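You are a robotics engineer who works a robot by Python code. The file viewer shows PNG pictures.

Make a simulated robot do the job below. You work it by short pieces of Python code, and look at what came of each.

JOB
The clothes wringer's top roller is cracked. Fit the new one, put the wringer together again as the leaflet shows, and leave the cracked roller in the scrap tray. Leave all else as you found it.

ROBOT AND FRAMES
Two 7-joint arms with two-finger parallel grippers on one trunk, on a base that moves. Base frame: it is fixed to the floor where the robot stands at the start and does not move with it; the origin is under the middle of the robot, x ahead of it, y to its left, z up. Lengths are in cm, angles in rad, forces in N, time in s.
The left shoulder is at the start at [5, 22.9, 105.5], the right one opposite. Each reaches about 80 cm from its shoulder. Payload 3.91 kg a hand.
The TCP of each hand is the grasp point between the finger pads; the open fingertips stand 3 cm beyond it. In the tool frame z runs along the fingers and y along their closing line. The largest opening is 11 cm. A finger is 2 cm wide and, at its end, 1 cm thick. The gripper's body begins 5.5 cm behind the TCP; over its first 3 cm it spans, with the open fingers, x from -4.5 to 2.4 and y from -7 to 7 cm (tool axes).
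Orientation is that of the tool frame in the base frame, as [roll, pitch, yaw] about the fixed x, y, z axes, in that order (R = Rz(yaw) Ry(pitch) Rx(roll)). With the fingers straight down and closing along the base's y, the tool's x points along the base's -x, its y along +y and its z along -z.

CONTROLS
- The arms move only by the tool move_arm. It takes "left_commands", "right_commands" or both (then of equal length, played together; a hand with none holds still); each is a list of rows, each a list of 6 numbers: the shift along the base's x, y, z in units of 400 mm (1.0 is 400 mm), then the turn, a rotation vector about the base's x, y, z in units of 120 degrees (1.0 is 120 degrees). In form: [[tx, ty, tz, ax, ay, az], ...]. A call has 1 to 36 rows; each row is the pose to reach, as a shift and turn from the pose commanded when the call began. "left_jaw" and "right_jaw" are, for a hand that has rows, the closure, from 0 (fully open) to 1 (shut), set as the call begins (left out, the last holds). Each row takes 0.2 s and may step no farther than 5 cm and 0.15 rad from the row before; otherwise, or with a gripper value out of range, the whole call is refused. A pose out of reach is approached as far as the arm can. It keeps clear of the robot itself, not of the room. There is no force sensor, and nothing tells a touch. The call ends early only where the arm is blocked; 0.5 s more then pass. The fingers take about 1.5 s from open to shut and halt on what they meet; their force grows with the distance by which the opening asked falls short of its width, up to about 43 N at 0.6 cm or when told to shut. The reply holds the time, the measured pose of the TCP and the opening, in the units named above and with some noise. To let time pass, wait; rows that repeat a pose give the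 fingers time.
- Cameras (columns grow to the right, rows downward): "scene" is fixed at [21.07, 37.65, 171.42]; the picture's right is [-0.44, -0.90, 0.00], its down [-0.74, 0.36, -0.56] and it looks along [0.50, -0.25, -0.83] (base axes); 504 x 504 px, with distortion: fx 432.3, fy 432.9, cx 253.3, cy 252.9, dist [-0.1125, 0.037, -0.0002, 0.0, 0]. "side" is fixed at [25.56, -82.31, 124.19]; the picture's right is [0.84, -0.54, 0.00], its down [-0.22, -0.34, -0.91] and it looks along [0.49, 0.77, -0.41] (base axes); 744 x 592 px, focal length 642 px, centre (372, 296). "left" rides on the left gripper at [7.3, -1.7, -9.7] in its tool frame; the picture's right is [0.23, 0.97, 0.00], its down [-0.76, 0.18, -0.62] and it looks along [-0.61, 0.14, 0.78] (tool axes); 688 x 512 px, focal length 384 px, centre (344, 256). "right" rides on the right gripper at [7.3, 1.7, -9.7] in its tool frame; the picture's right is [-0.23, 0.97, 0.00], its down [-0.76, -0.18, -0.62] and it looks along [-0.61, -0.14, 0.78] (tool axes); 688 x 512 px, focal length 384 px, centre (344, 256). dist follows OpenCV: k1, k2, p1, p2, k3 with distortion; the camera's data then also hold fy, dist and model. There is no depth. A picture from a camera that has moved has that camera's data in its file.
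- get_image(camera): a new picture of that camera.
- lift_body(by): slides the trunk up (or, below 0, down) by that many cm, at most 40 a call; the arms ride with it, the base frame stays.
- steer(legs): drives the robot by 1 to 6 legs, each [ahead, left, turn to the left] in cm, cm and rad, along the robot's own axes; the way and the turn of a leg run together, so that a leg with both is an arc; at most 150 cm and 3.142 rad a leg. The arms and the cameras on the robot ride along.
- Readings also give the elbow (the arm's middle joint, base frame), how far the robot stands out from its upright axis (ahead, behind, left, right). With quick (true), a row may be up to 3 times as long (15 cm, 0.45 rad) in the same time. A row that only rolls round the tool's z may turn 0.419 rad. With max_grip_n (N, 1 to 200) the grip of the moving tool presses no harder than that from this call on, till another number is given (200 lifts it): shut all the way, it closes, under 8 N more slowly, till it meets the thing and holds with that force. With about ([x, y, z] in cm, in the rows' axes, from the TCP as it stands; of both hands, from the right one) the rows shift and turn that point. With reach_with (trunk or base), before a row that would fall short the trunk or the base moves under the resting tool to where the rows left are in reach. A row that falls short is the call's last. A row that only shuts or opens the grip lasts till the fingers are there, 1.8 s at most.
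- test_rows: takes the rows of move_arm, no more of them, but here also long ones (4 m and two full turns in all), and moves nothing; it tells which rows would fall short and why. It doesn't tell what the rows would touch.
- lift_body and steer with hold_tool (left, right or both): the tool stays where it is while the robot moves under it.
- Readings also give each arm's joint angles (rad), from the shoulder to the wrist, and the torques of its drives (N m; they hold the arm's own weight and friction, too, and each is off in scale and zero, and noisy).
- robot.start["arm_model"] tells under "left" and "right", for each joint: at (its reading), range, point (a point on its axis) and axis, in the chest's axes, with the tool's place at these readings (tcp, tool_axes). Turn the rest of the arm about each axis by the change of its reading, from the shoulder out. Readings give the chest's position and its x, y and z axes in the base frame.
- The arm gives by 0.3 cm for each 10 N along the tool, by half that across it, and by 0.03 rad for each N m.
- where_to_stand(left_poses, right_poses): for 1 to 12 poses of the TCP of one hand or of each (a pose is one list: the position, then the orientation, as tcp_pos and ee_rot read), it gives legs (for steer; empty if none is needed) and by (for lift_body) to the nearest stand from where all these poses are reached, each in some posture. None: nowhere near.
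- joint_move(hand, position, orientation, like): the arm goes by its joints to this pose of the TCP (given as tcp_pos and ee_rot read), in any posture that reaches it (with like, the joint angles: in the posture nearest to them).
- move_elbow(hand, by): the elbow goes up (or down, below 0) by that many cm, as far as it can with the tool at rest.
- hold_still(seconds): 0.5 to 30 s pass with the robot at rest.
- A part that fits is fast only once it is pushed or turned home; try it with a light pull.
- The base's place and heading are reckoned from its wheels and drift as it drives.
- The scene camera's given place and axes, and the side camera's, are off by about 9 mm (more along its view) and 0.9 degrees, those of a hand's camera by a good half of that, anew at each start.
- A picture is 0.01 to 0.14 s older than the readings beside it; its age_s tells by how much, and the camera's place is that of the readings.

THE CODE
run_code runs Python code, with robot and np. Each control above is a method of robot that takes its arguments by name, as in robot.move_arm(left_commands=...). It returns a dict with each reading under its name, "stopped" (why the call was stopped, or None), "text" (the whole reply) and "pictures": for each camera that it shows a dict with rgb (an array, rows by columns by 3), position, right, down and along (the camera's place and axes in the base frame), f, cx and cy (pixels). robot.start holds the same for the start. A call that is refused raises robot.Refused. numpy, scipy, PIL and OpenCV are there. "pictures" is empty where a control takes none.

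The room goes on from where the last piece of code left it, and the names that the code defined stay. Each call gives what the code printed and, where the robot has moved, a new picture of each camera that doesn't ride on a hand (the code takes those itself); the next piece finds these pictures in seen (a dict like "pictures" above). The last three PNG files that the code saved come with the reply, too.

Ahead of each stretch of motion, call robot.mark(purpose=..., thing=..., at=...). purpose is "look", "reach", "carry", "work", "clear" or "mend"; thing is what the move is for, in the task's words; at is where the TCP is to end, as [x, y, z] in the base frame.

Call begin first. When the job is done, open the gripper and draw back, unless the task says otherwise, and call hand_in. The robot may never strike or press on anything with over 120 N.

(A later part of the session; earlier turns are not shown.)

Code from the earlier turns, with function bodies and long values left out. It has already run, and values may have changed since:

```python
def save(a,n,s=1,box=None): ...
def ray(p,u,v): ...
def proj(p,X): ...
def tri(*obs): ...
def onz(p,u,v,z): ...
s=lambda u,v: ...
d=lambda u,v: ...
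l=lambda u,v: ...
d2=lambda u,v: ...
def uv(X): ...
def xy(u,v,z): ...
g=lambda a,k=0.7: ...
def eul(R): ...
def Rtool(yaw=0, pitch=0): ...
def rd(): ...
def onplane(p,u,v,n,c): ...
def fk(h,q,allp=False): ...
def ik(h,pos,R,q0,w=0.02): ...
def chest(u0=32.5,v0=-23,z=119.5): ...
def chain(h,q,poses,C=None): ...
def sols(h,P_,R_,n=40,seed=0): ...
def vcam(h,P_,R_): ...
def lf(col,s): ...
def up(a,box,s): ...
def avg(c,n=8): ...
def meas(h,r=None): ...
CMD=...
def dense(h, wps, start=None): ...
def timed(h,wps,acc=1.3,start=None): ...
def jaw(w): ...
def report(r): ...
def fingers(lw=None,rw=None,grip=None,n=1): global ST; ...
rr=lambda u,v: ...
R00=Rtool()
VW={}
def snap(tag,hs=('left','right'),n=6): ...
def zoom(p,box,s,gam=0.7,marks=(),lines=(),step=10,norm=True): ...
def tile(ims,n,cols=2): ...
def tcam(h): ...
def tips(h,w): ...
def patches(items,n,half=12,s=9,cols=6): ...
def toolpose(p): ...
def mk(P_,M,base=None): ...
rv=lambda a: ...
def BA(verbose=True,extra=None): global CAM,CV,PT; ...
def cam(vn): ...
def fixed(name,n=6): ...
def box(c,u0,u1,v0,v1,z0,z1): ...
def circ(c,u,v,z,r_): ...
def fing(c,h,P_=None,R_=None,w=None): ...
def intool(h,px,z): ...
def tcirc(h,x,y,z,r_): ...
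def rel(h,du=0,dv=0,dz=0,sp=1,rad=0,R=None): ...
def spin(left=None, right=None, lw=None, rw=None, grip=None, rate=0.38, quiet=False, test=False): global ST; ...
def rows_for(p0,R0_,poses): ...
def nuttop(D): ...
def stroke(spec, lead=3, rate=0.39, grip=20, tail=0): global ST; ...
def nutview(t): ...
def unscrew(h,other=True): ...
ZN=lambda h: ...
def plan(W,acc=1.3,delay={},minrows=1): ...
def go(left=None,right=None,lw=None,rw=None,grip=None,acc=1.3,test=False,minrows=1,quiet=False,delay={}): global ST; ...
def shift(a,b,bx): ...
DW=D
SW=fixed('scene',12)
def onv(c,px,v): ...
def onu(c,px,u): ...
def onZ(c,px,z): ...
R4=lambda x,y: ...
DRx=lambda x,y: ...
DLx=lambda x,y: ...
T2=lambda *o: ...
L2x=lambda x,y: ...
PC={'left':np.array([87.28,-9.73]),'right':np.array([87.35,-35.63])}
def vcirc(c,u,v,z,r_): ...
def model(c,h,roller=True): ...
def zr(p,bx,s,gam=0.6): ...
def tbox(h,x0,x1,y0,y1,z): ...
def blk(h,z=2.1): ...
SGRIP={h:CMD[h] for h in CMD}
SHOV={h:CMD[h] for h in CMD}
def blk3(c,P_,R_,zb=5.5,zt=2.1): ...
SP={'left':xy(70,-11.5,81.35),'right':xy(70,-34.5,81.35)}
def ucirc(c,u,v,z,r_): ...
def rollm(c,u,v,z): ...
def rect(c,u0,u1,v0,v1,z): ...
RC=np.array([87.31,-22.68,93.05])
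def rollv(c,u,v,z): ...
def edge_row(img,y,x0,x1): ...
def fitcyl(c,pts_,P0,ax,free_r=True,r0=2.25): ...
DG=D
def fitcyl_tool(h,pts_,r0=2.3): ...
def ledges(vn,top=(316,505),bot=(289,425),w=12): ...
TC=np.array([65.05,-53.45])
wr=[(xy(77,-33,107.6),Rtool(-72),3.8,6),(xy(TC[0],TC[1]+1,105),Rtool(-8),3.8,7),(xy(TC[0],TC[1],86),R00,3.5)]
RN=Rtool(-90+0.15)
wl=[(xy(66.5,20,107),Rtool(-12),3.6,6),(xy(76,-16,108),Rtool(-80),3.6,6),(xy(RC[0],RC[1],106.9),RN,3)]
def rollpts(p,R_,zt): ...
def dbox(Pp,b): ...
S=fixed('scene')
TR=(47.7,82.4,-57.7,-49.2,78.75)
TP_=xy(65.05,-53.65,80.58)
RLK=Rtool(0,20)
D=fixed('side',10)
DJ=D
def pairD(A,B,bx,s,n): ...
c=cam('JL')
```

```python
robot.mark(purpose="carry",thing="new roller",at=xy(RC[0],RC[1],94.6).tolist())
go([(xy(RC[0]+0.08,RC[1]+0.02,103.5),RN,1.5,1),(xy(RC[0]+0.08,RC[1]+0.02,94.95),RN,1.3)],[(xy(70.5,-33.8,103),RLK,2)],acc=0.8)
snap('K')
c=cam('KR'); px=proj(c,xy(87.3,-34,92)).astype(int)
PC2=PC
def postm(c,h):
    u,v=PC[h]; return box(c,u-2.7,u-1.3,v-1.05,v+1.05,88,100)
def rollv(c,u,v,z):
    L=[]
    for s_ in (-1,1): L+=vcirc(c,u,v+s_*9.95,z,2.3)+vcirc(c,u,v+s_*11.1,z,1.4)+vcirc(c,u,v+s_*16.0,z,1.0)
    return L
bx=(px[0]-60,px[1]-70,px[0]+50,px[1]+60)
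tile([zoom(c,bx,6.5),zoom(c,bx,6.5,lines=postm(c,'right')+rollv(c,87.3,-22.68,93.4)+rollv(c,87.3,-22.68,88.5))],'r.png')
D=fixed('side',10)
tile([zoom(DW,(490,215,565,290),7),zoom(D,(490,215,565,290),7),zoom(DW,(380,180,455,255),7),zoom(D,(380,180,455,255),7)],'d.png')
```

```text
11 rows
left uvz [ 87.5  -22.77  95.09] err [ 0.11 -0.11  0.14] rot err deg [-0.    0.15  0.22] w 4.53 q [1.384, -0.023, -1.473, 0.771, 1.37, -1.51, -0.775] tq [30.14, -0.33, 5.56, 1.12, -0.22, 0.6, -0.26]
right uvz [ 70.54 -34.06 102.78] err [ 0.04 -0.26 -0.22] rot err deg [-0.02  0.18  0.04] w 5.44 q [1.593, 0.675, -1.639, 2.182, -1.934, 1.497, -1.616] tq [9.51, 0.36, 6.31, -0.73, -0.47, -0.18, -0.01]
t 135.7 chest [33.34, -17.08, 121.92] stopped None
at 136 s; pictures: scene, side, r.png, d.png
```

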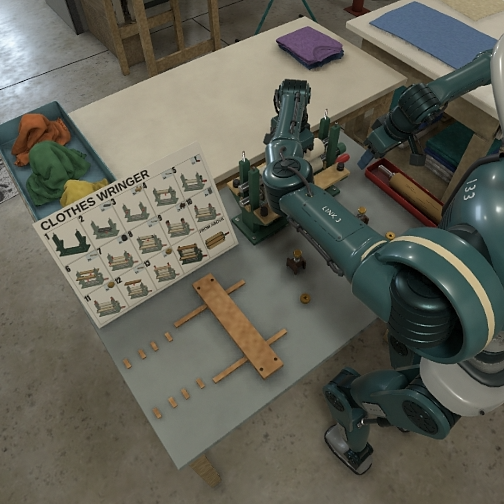

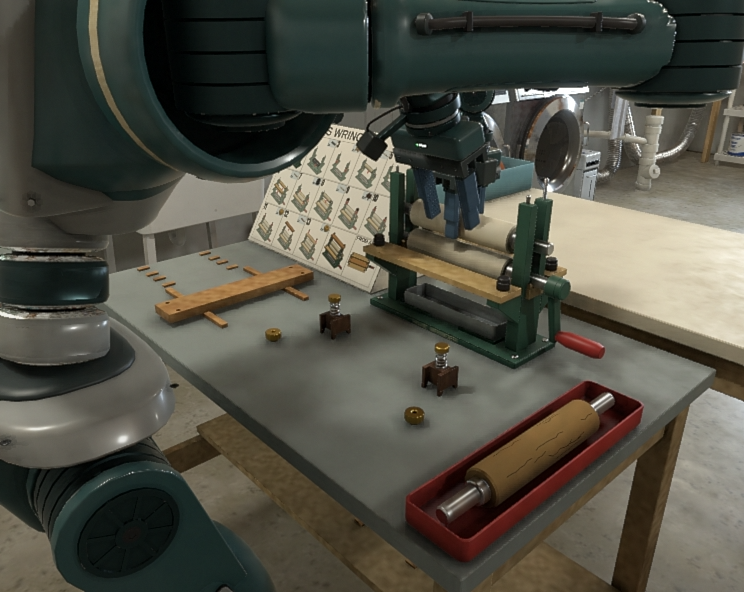

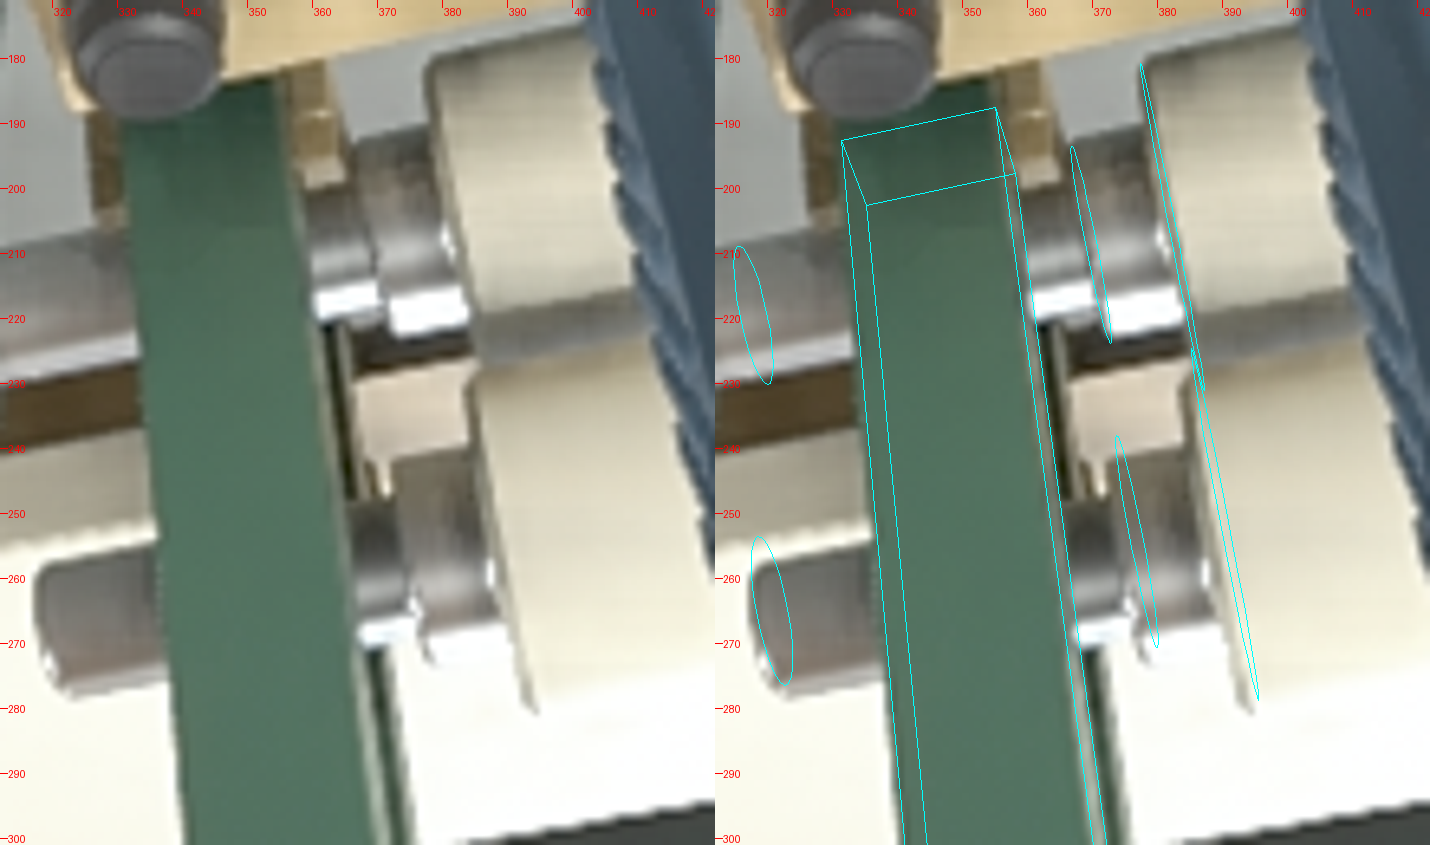

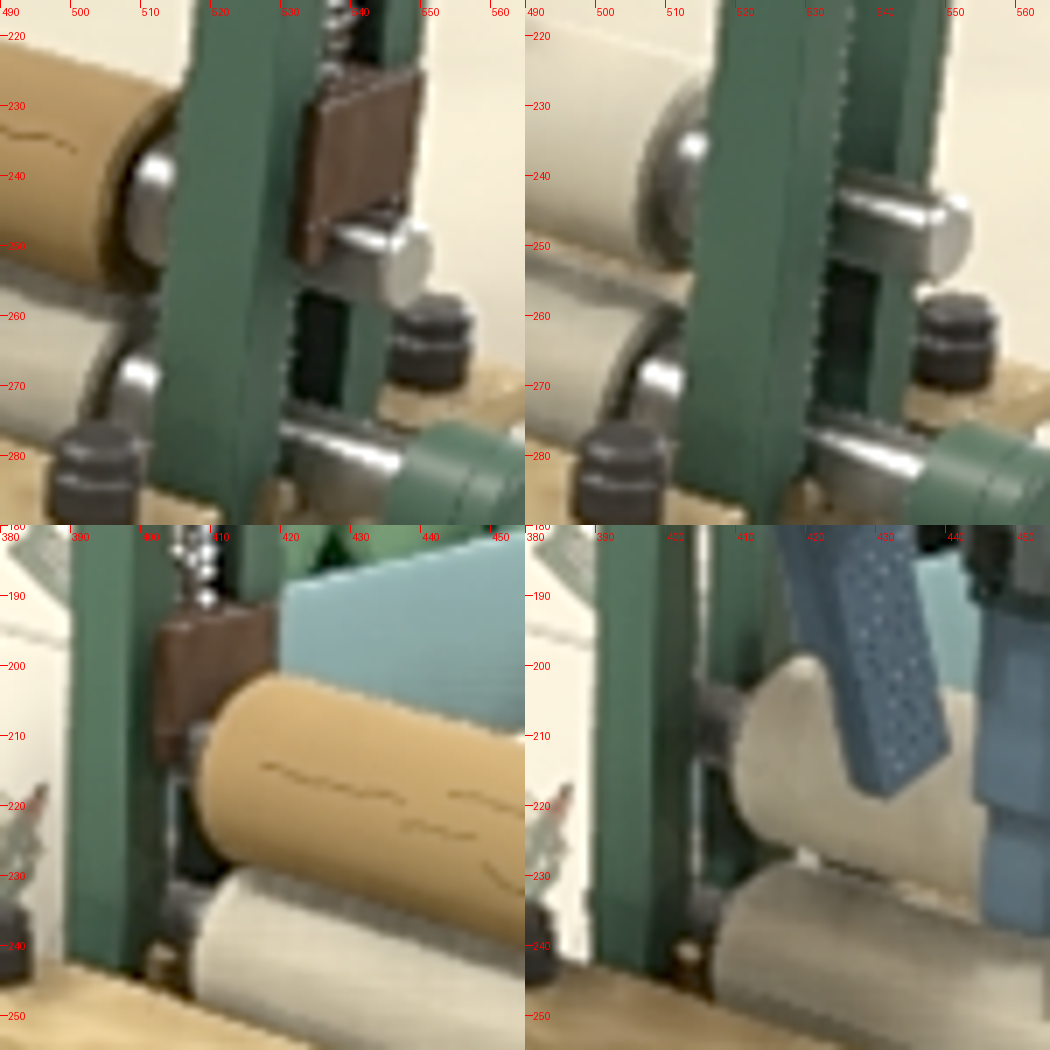

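```python
go([(xy(87.19,RC[1]+0.08,94.85),RN,0.4,0.1),(xy(87.19,RC[1]+0.08,94.45),RN,0.3)],acc=0.5)
snap('L')
c=cam('LR')
D=fixed('side',10)
tile([zoom(c,bx,6.5),zoom(c,bx,6.5,lines=postm(c,'right')+rollv(c,87.3,-22.68,93.05)+rollv(c,87.3,-22.68,88.5))],'r.png')
tile([zoom(DW,(490,215,565,290),7),zoom(D,(490,215,565,290),7),zoom(DW,(380,180,455,255),7),zoom(D,(380,180,455,255),7)],'d.png')
```

```text
3 rows
left uvz [ 87.31 -22.54  94.44] err [ 0.12  0.06 -0.01] rot err deg [-0.17  0.15 -0.13] w 4.53 q [1.374, -0.007, -1.473, 0.799, 1.363, -1.501, -0.766] tq [30.26, -1.09, 4.95, 1.39, -0.06, -0.11, -0.07]
right uvz [ 70.55 -34.07 102.78] err [ 0.05 -0.27 -0.22] rot err deg [-0.02  0.18  0.04] w 5.44 q [1.593, 0.675, -1.639, 2.182, -1.934, 1.497, -1.616] tq [9.96, 0.24, 6.64, -0.91, -0.44, -0.09, -0.02]
t 136.6 chest [33.36, -17.07, 121.92] stopped None
at 137 s; pictures: scene, side, r.png, d.png
```

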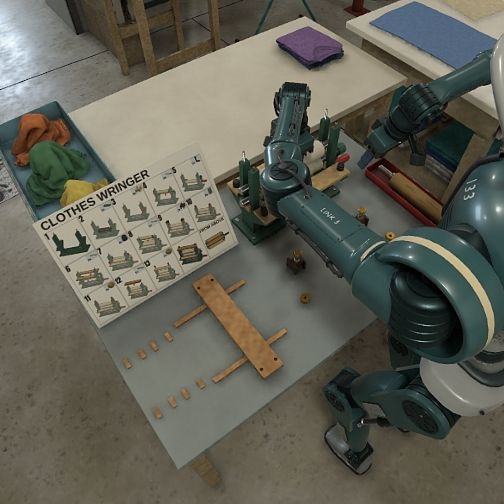

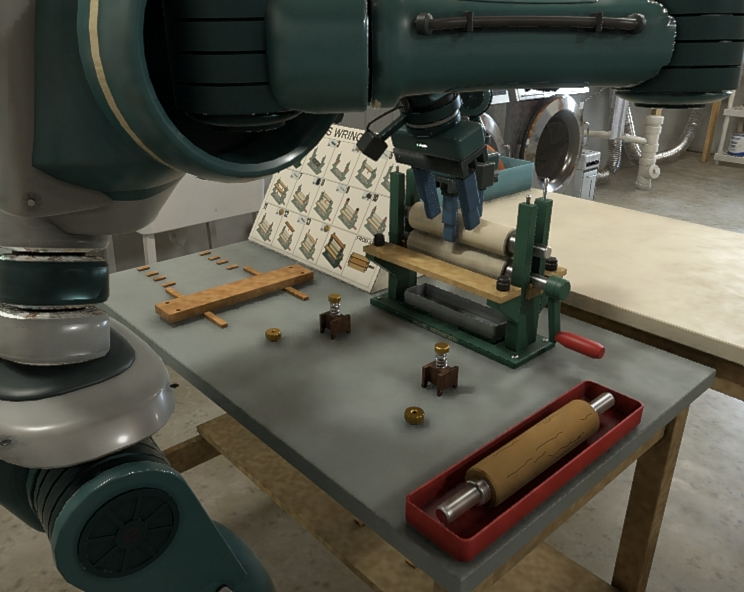

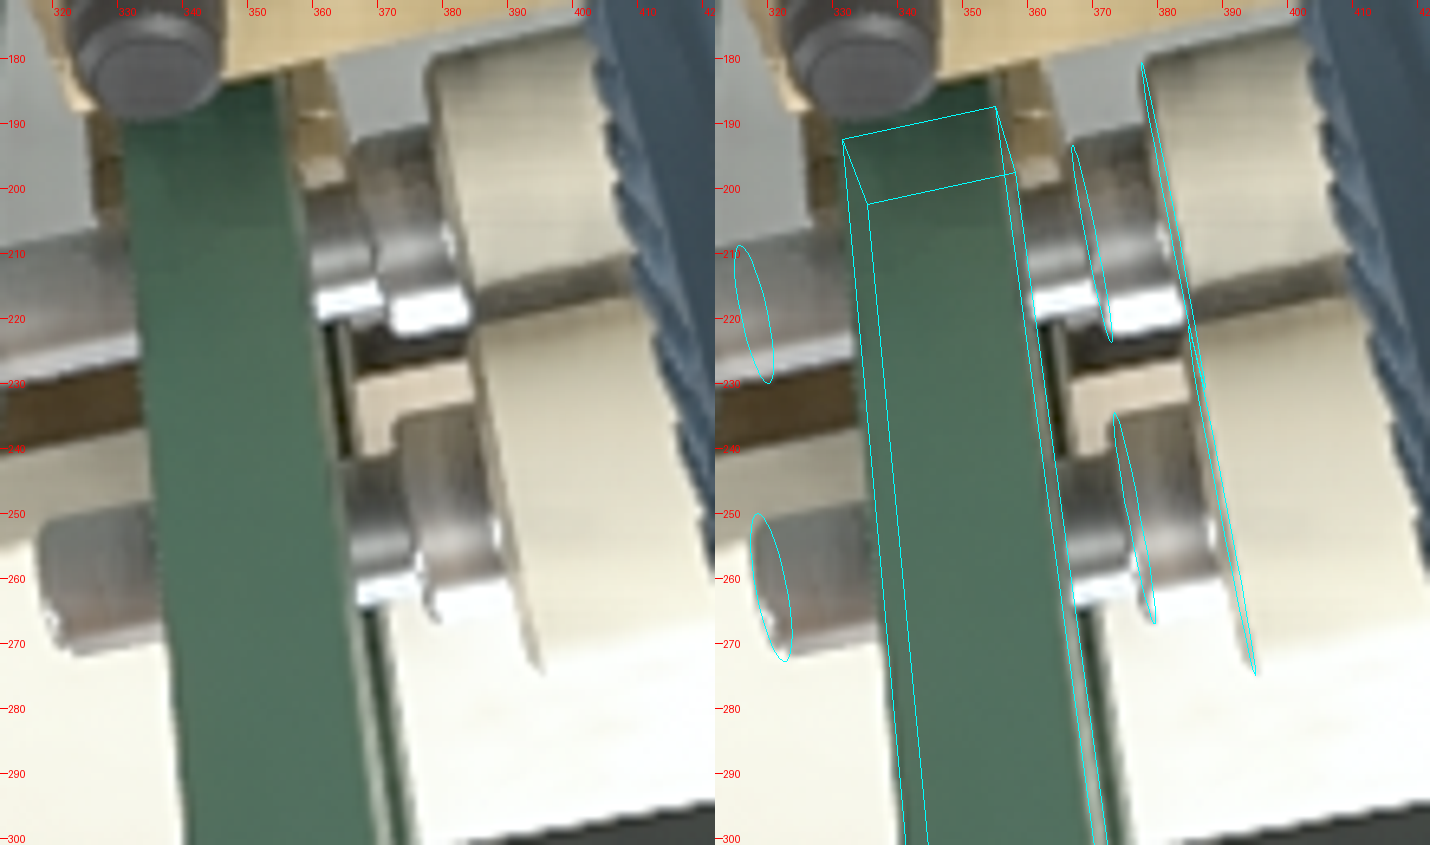

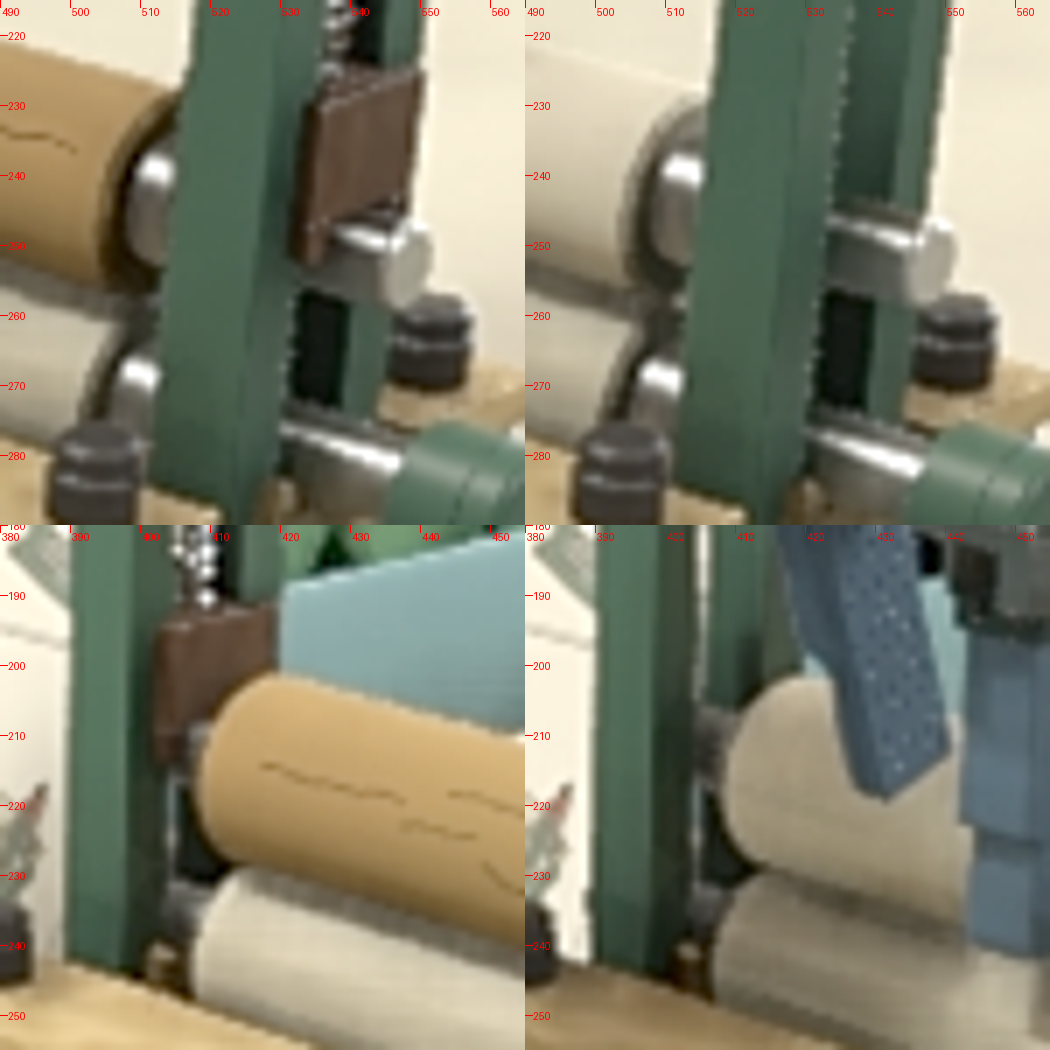

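```python
robot.mark(purpose="clear",thing="new roller",at=xy(87.2,-22.6,104).tolist())
fingers(lw=5.8)
wl=[(xy(87.2,-22.6,104),RN,2.5,3),(xy(74,-12.5,103),Rtool(-15),4,5),(xy(70,-11.5,89),R00,4,3),(SP['left'],R00,1.8)]
wr=[(xy(70,-34.5,90),R00,3,3),(SP['right']+[0,0,0.12],R00,1.8)]
go(wl,wr,test=True)
robot.mark(purpose="reach",thing="bearing blocks with their springs and caps",at=SP['left'].tolist())
go(wl,wr,lw=5.2,rw=5.2)
snap('M')
tile([zoom(VW['M'+h[0].upper()],(250,90,430,330),3.5,lines=blk(h)) for h in ('left','right')],'l.png')
S=fixed('scene'); tile([zoom(S,(225,105,355,235),5),zoom(SW,(225,105,355,235),5)],'s.png')
```

```text
left uvz [ 87.18 -22.6   94.42] err [-0.01 -0.   -0.03] rot err deg [-0.06  0.15 -0.13] w 5.82 q [1.37, -0.012, -1.473, 0.789, 1.361, -1.499, -0.773] tq [23.96, -0.86, 3.88, 1.05, -0.02, -0.02, -0.02]
right uvz [ 70.49 -34.07 102.8 ] err [-0.01 -0.27 -0.2 ] rot err deg [-0.02  0.06  0.04] w 5.44 q [1.593, 0.675, -1.639, 2.182, -1.934, 1.497, -1.616] tq [9.82, -0.08, 6.55, -0.61, -0.4, -0.07, 0.0]
t 138.0 chest [33.29, -17.08, 121.92] stopped None
23 rows every row is in reach
23 rows
left uvz [ 70.   -11.33  81.36] err [0.   0.17 0.01] rot err deg [ 0.21 -0.   -0.3 ] w 5.25 q [1.019, 0.571, -1.564, 1.716, 1.059, -1.36, 1.197] tq [16.91, 0.64, 4.63, 2.58, 0.01, 0.05, -0.02]
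right uvz [ 69.91 -34.5   81.34] err [-0.09  0.   -0.13] rot err deg [-0.15 -0.17  0.1 ] w 5.22 q [1.215, 0.553, -1.819, 1.717, -1.962, 1.204, -1.868] tq [11.84, 0.28, 6.18, 0.71, 0.0, -0.13, -0.01]
t 143.6 chest [33.27, -17.18, 121.9] stopped None
at 144 s; pictures: scene, side, l.png, s.png
```

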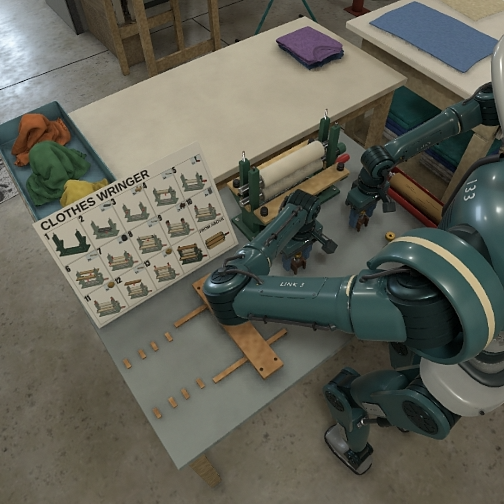

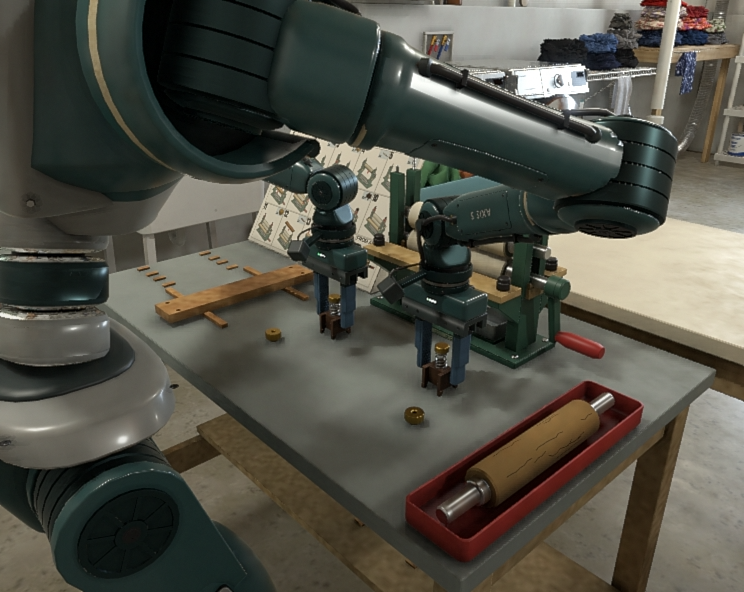

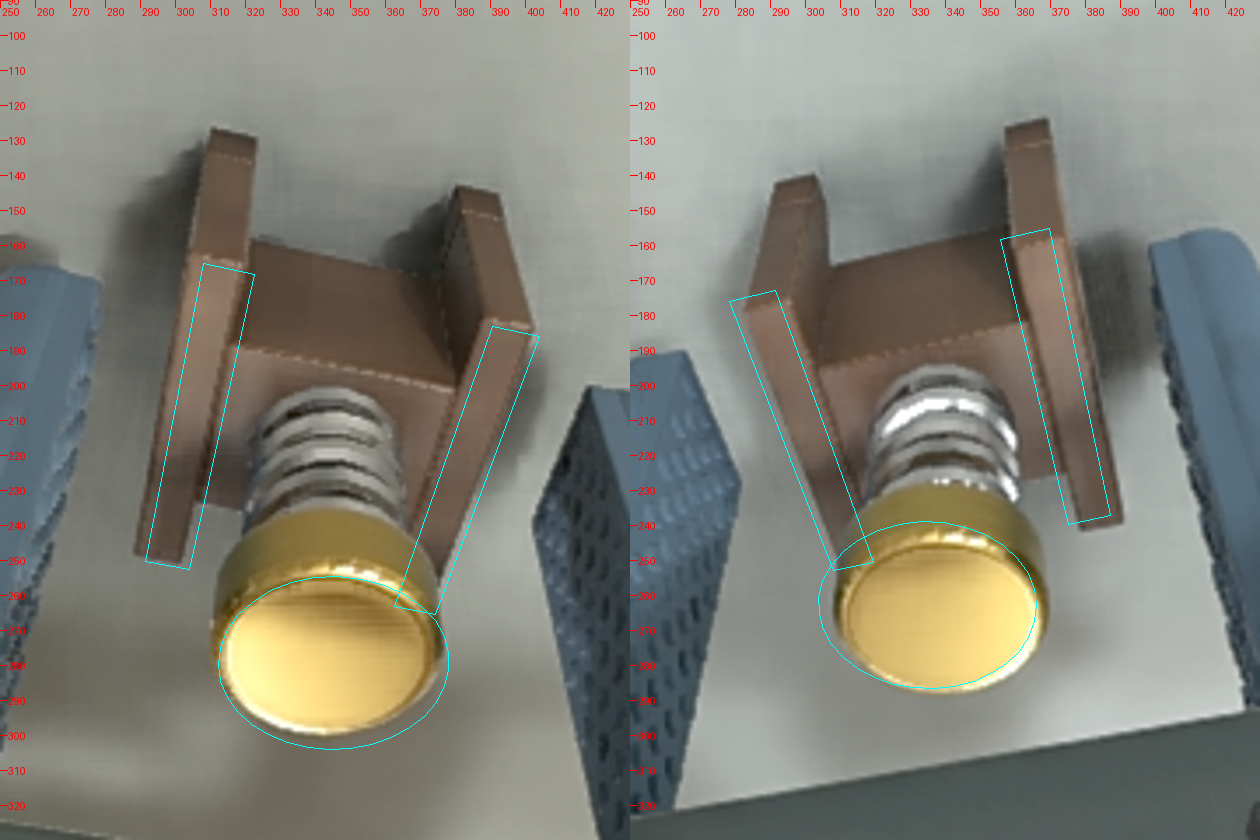

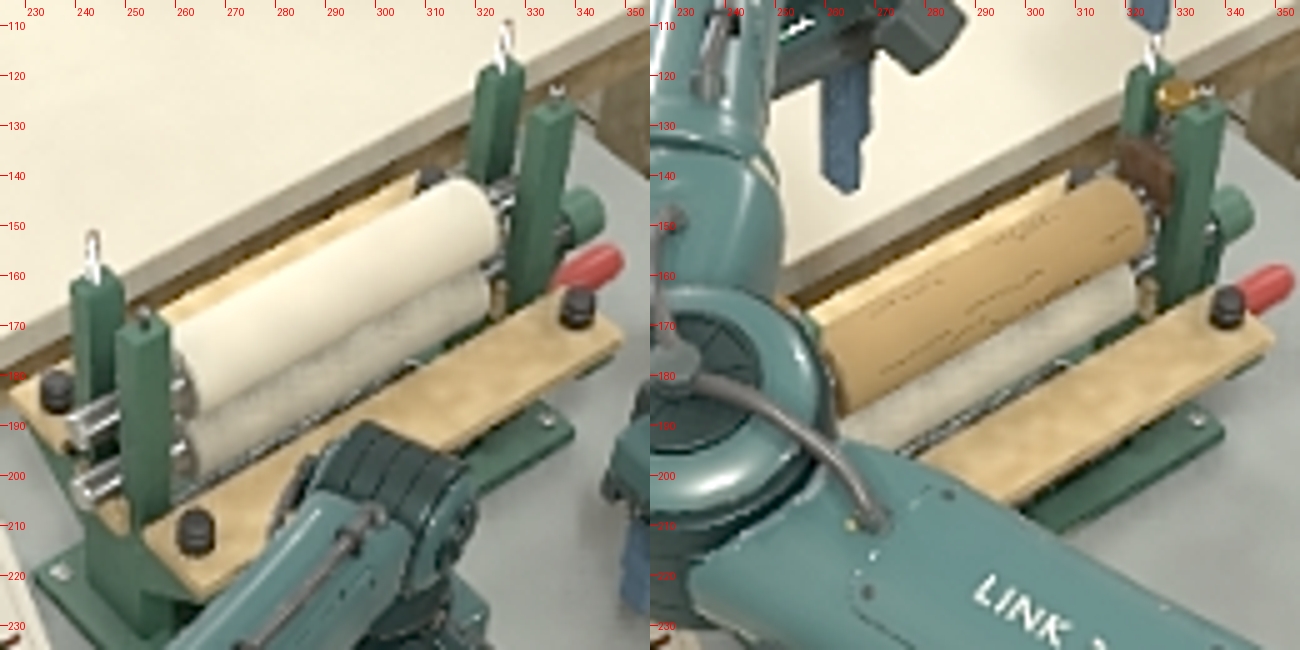

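```python
go([rel('left',du=-0.12,dv=-0.08)],[rel('right',du=0.04,dv=0.11)],lw=0,rw=0,grip=12,minrows=5)
snap('N')
W={}
for h in CMD:
    u,v,z=uv(CMD[h][0]); u2,v2,z2=uv(SHOV[h][0])
    W[h]=[(xy(u,v,92),R00,2.5,4),(xy(75,(v+v2)/2,107.8),R00,3,6),(xy(u2,v2,107.8),R00,3,1.2),(xy(u2,v2,106.0),R00,1)]
robot.mark(purpose="carry",thing="bearing blocks with their springs and caps",at=SGRIP['left'][0].tolist())
PS=go(W['left'],W['right'],acc=0.7,test=True); print([uv(p).round(1).tolist() for p,_ in PS['left']])
tile([zoom(VW['N'+h[0].upper()],(250,90,430,330),3.5,lines=blk(h)) for h in ('left','right')],'l.png')
```

```text
5 rows
left uvz [ 69.86 -11.55  81.26] err [-0.02  0.03 -0.09] rot err deg [ 0.21 -0.12 -0.3 ] w 3.46 q [1.018, 0.569, -1.564, 1.717, 1.058, -1.361, 1.203] tq [16.57, 0.14, 4.72, 2.69, 0.04, -0.02, 0.02]
right uvz [ 70.03 -34.46  81.41] err [-0.01 -0.07 -0.06] rot err deg [-0.15 -0.17  0.1 ] w 3.44 q [1.215, 0.55, -1.819, 1.716, -1.96, 1.206, -1.868] tq [11.06, -0.15, 6.12, 1.1, -0.07, -0.14, -0.03]
t 146.0 chest [33.26, -17.18, 121.9] stopped None
18 rows every row is in reach
[[69.9, -11.6, 81.8], [69.9, -11.6, 82.9], [69.9, -11.6, 84.6], [69.9, -11.6, 87.0], [69.9, -11.6, 89.5], [70.2, -11.5, 92.1], [70.8, -11.4, 94.8], [71.7, -11.2, 97.6], [72.6, -11.1, 100.4], [73.6, -10.9, 103.2], [75.2, -10.7, 105.6], [77.6, -10.5, 107.2], [80.5, -10.2, 107.8], [83.3, -10.0, 107.8], [85.6, -9.8, 107.8], [87.1, -9.7, 107.4], [87.3, -9.7, 106.4], [87.3, -9.7, 106.0]]
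at 146 s; pictures: scene, side, l.png
```

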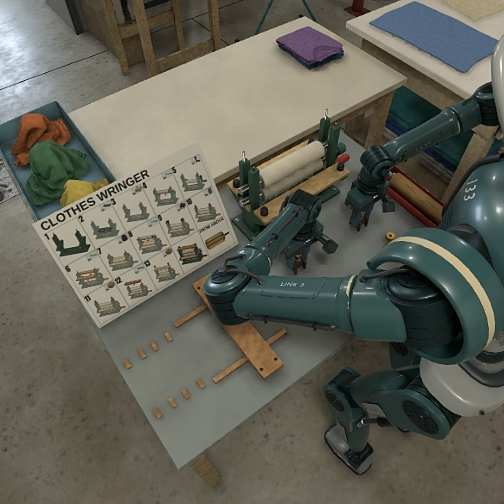

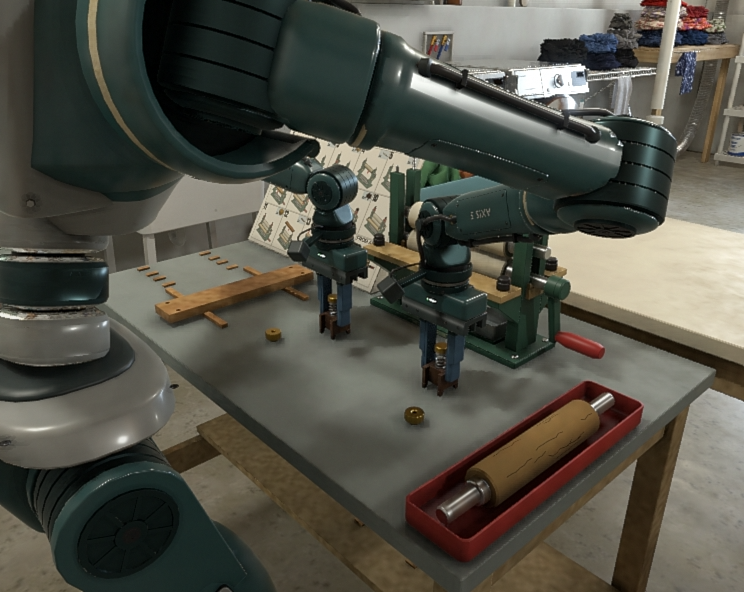

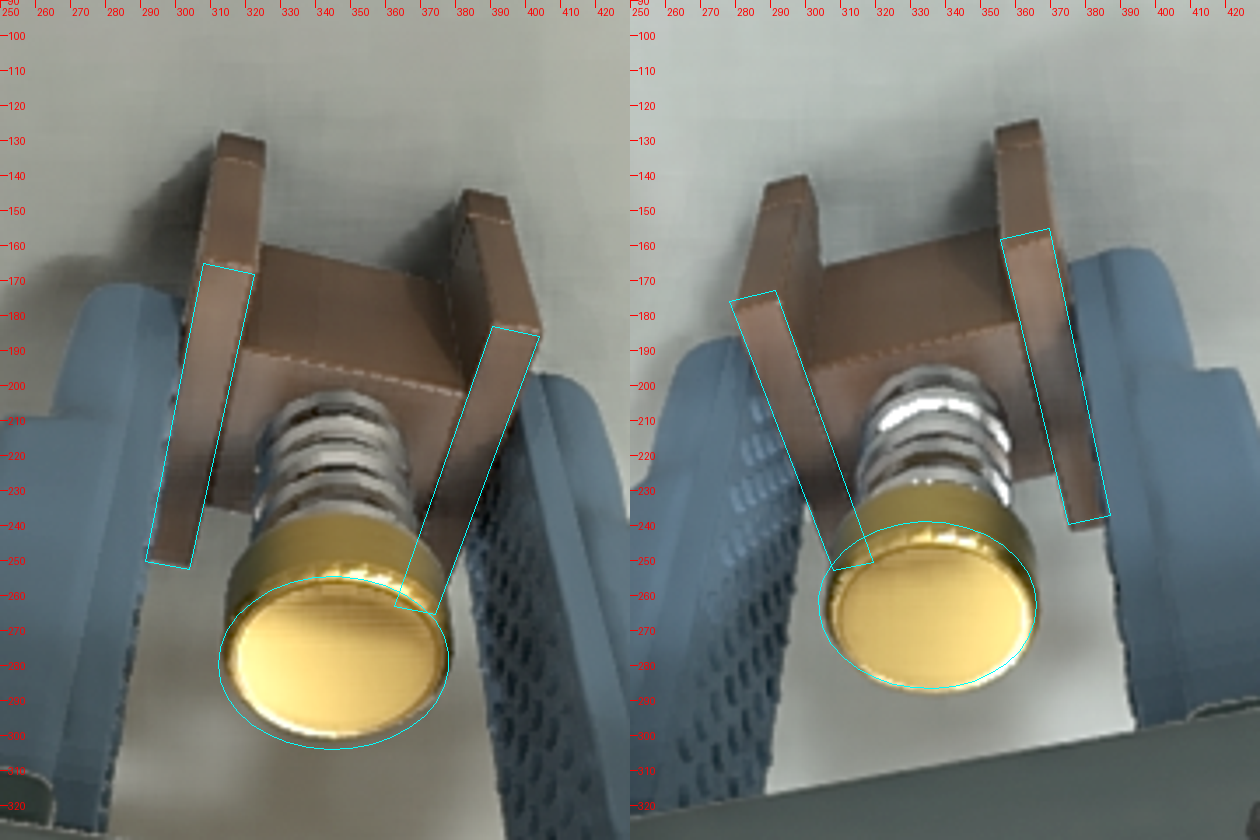

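```python
for h,du in (('left',0.08),('right',-0.02)):
    u,v,z=uv(CMD[h][0]); u2,v2,z2=uv(SHOV[h][0]); u2+=du
    W[h]=[(xy(u,v,92),R00,2.5,4),(xy(75,(v+v2)/2,107.8),R00,3,6),(xy(u2,v2,107.8),R00,3,1.2),(xy(u2,v2,106.0),R00,1)]
go(W['left'],W['right'],acc=0.7)
snap('O')
def postt(h,z,dx=0,dy=0): 
    return tbox(h,1.3+dx,2.7+dx,-1.05+dy,1.05+dy,z)+tcirc(h,2.0+dx,dy,z-1.0,0.3)
tile([zoom(VW['O'+h[0].upper()],(270,70,420,220),4.6,lines=postt(h,6.0)) for h in ('left','right')]+[zoom(VW['z'+h[0].upper()],(270,60,420,210),4.6,lines=postt(h,7.8)) for h in ('left','right')],'l.png')
```

```text
18 rows
left uvz [ 87.25  -9.55 106.02] err [-0.11  0.15  0.02] rot err deg [ 0.21 -0.   -0.3 ] w 3.46 q [1.496, 0.363, -1.321, 1.14, 1.408, -1.745, 0.75] tq [22.94, -0.28, 5.06, 1.28, -0.05, 0.13, 0.04]
right uvz [ 87.39 -35.56 105.84] err [ 0.06  0.07 -0.16] rot err deg [-0.15 -0.06  0.1 ] w 3.44 q [1.618, 0.356, -1.555, 1.115, -1.548, 1.62, -2.384] tq [14.74, 0.89, 6.15, -1.19, -0.19, -0.16, -0.05]
t 149.9 chest [33.27, -17.18, 121.9] stopped None
at 150 s; pictures: scene, side, l.png
```

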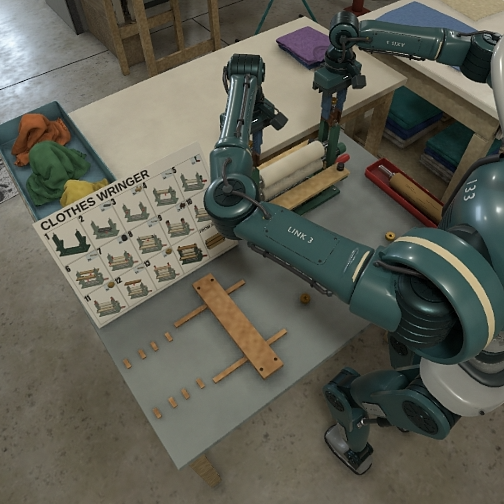

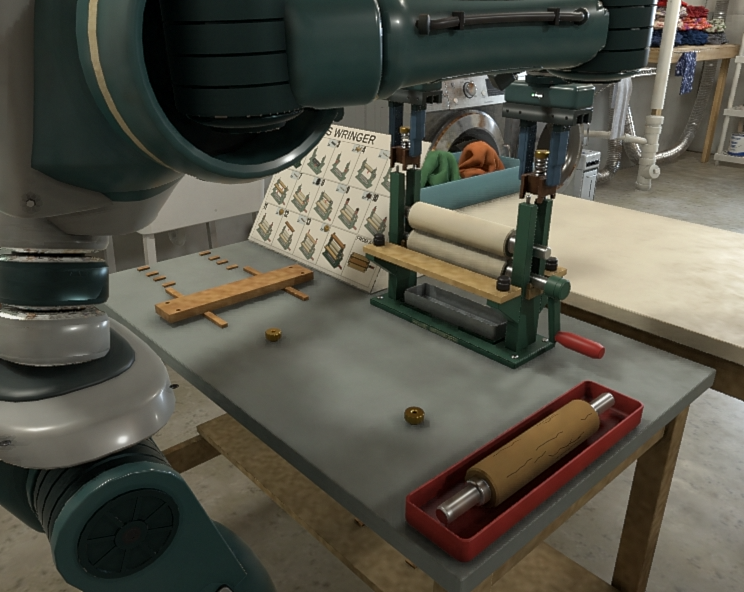

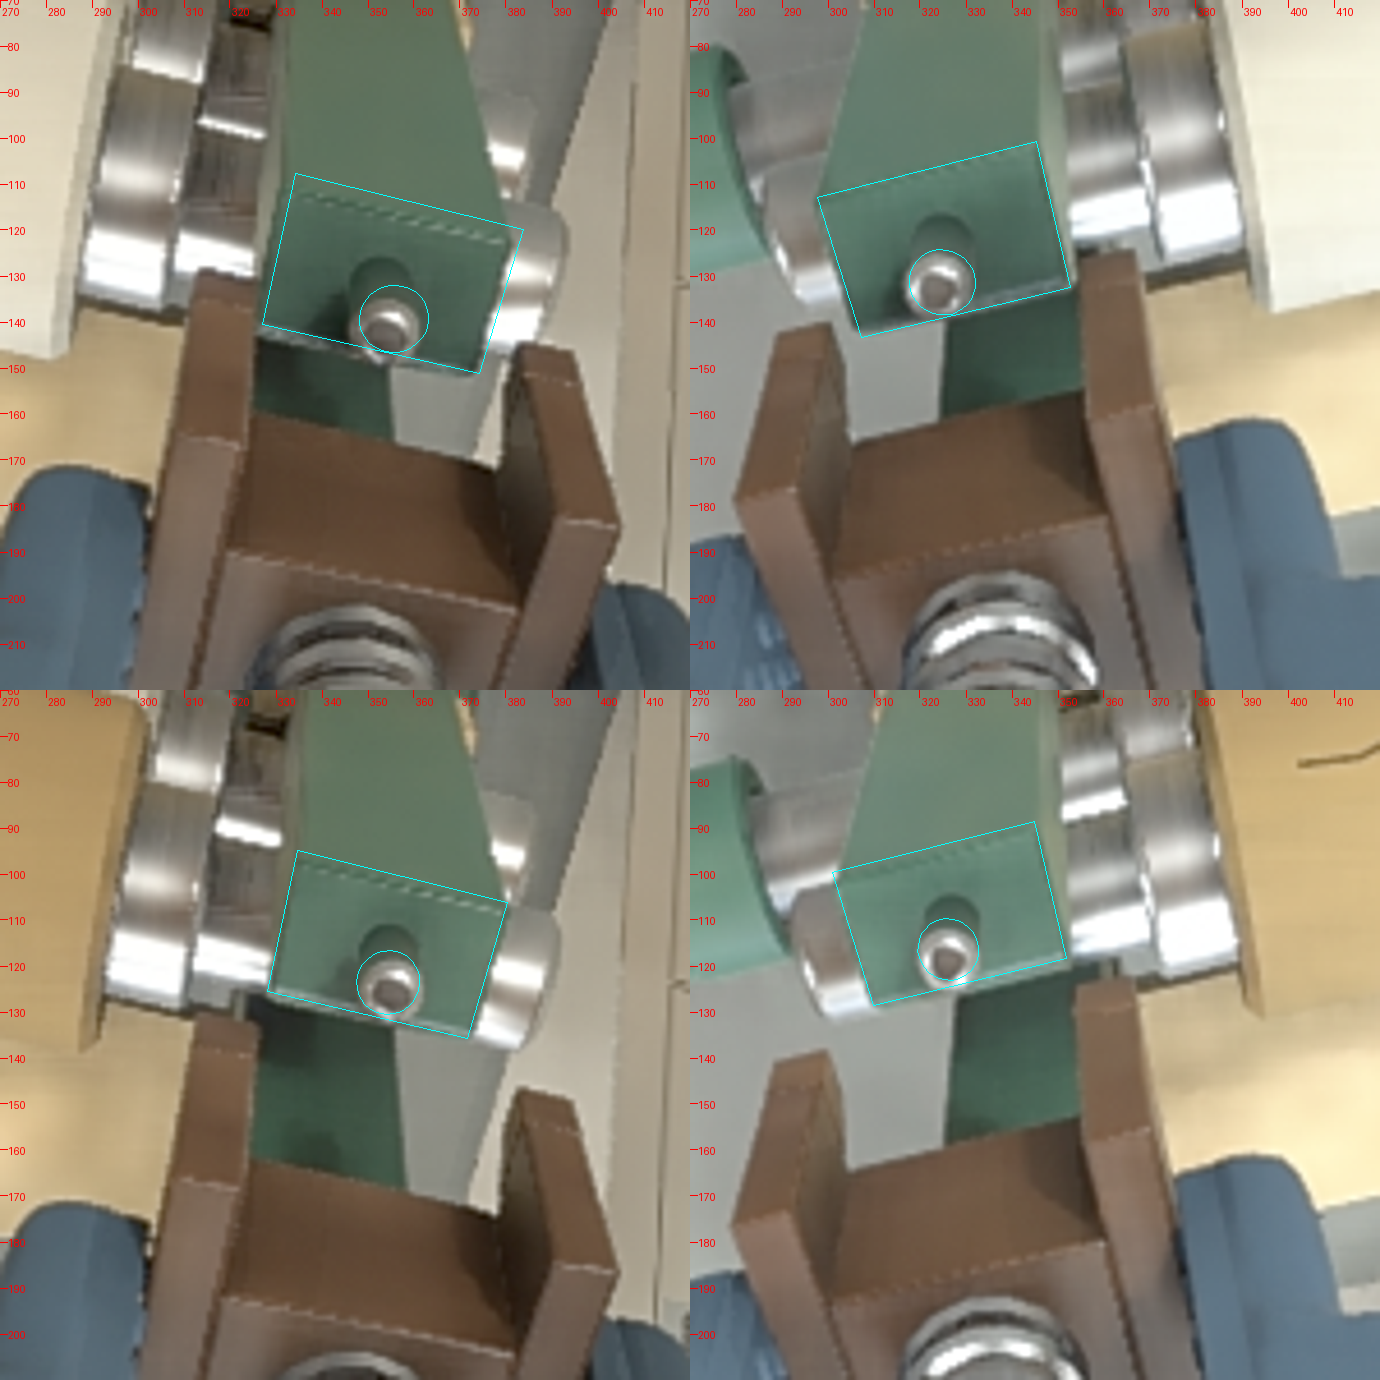

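```python
go([rel('left',du=0.06,dv=-0.05,dz=-0.5,sp=0.4)],[rel('right',dv=-0.03,dz=-0.4,sp=0.4)],acc=0.5)
snap('P')
tile([zoom(VW['P'+h[0].upper()],(270,80,420,220),4.8,lines=postt(h,5.5)) for h in ('left','right')],'l.png')
D=fixed('side');tile([zoom(D,(380,115,440,195),9),zoom(D,(505,140,570,220),9)],'d.png')
```

```text
3 rows
left uvz [ 87.5   -9.66 105.4 ] err [ 0.08  0.09 -0.1 ] rot err deg [ 0.21 -0.   -0.3 ] w 3.46 q [1.487, 0.356, -1.323, 1.124, 1.401, -1.733, 0.742] tq [23.51, -0.43, 4.72, 0.62, -0.05, 0.13, -0.03]
right uvz [ 87.46 -35.75 105.41] err [ 0.13 -0.09 -0.19] rot err deg [-0.15 -0.17  0.1 ] w 3.44 q [1.613, 0.36, -1.557, 1.119, -1.55, 1.614, -2.382] tq [14.68, -0.41, 5.81, -0.96, -0.19, -0.09, -0.03]
t 150.8 chest [33.28, -17.18, 121.9] stopped None
at 151 s; pictures: scene, side, l.png, d.png
```

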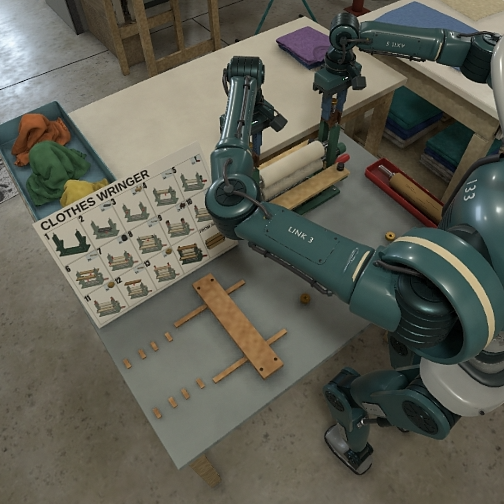

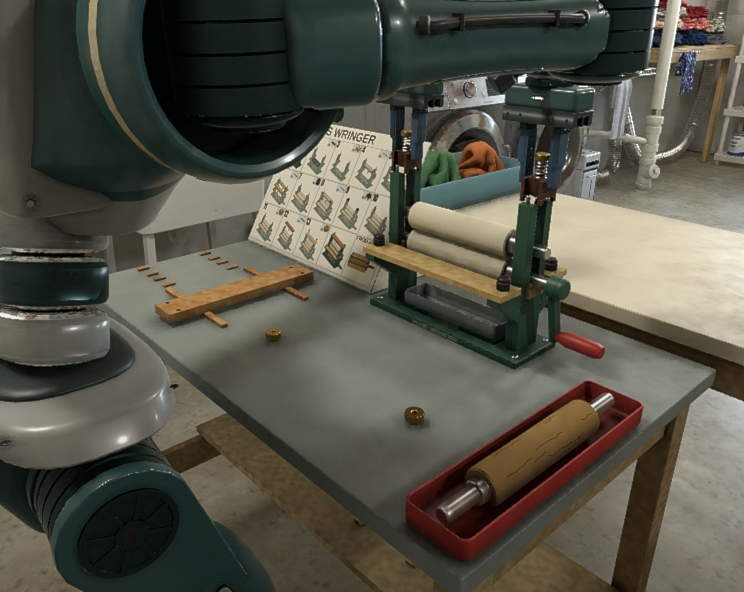

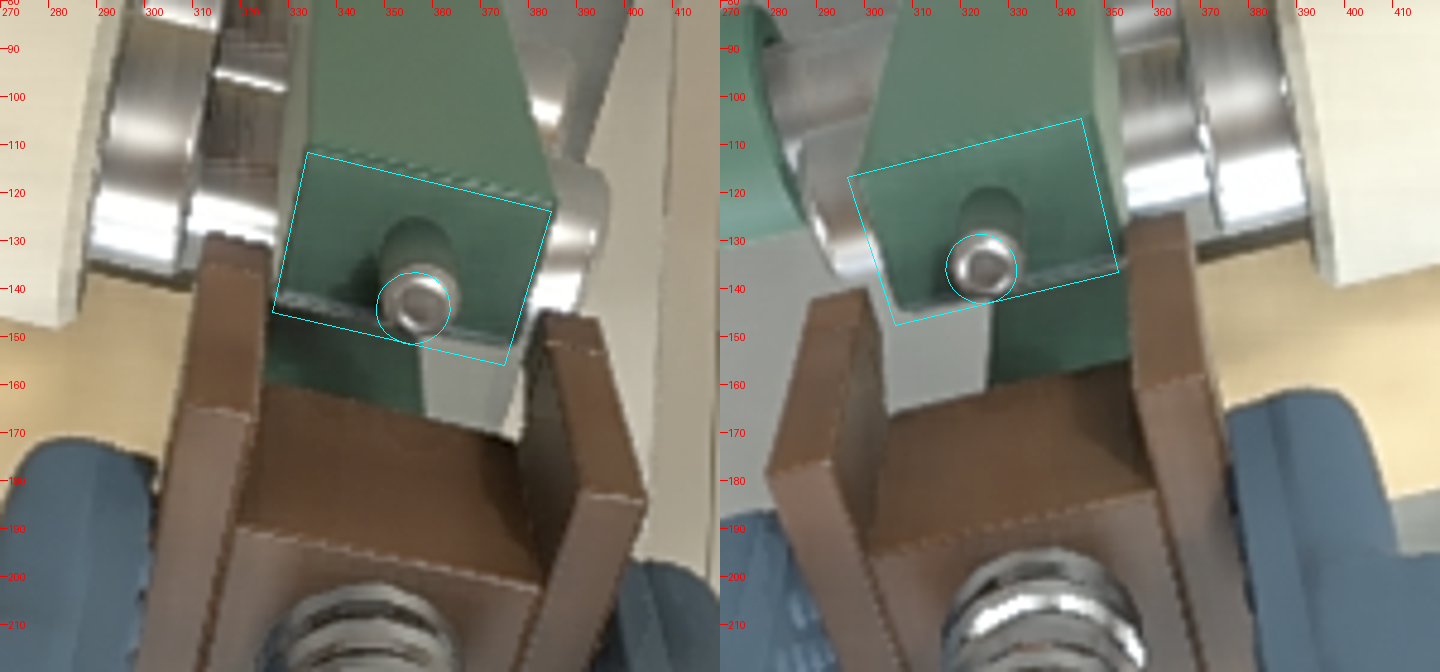

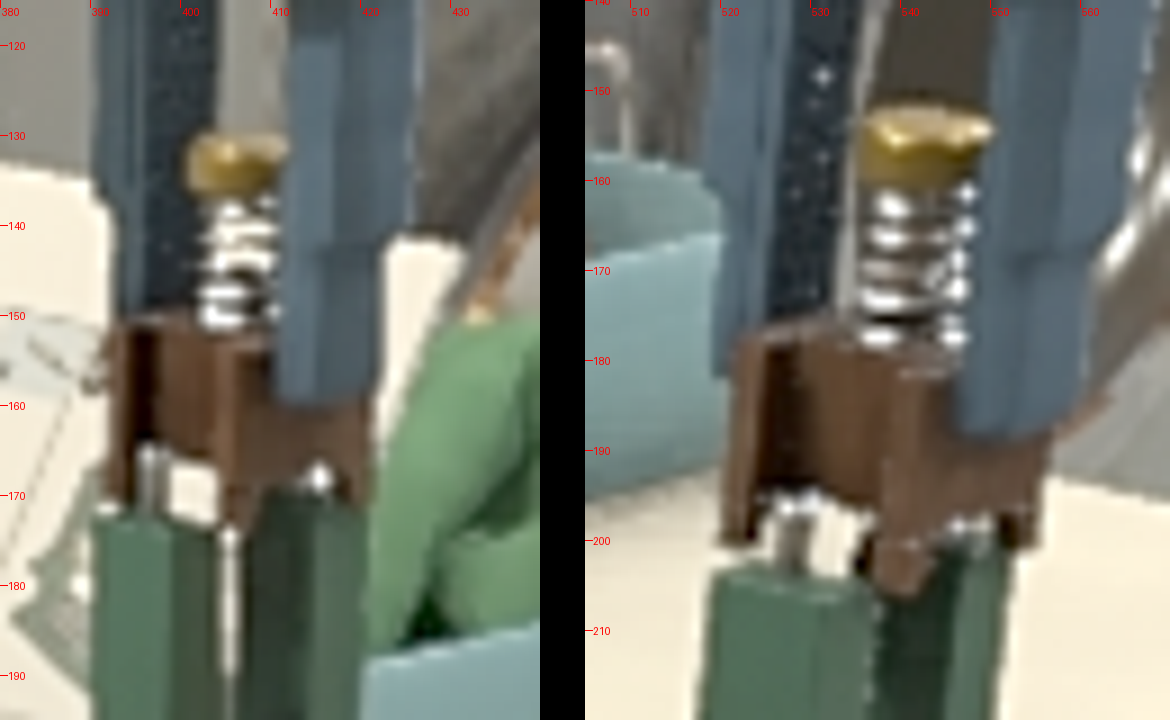

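```python
go([rel('left',du=-0.02,dz=-1.5,sp=0.5)],[rel('right',du=-0.1,dv=0.04,dz=-0.3,sp=0.4,rad=0.1),rel('right',du=-0.1,dv=0.04,dz=-1.5,sp=0.5)],acc=0.5)
snap('Q')
tile([zoom(VW['Q'+h[0].upper()],(260,90,420,320),4,lines=postt(h,4.0)+blk(h)) for h in ('left','right')],'l.png')
```

```text
4 rows
left uvz [ 87.42  -9.78 103.91] err [ 0.02 -0.03 -0.09] rot err deg [ 0.21 -0.12 -0.3 ] w 3.46 q [1.482, 0.365, -1.374, 1.131, 1.421, -1.686, 0.749] tq [23.44, -0.48, 5.16, 0.49, -0.01, 0.03, -0.02]
right uvz [ 87.32 -35.63 104.06] err [ 0.09 -0.01 -0.04] rot err deg [-0.21  0.11  0.1 ] w 3.44 q [1.59, 0.36, -1.571, 1.126, -1.559, 1.587, -2.379] tq [16.01, -0.08, 6.57, -1.58, -0.37, -0.27, -0.05]
t 152.0 chest [33.31, -17.29, 121.86] stopped None
at 152 s; pictures: scene, side, l.png
```

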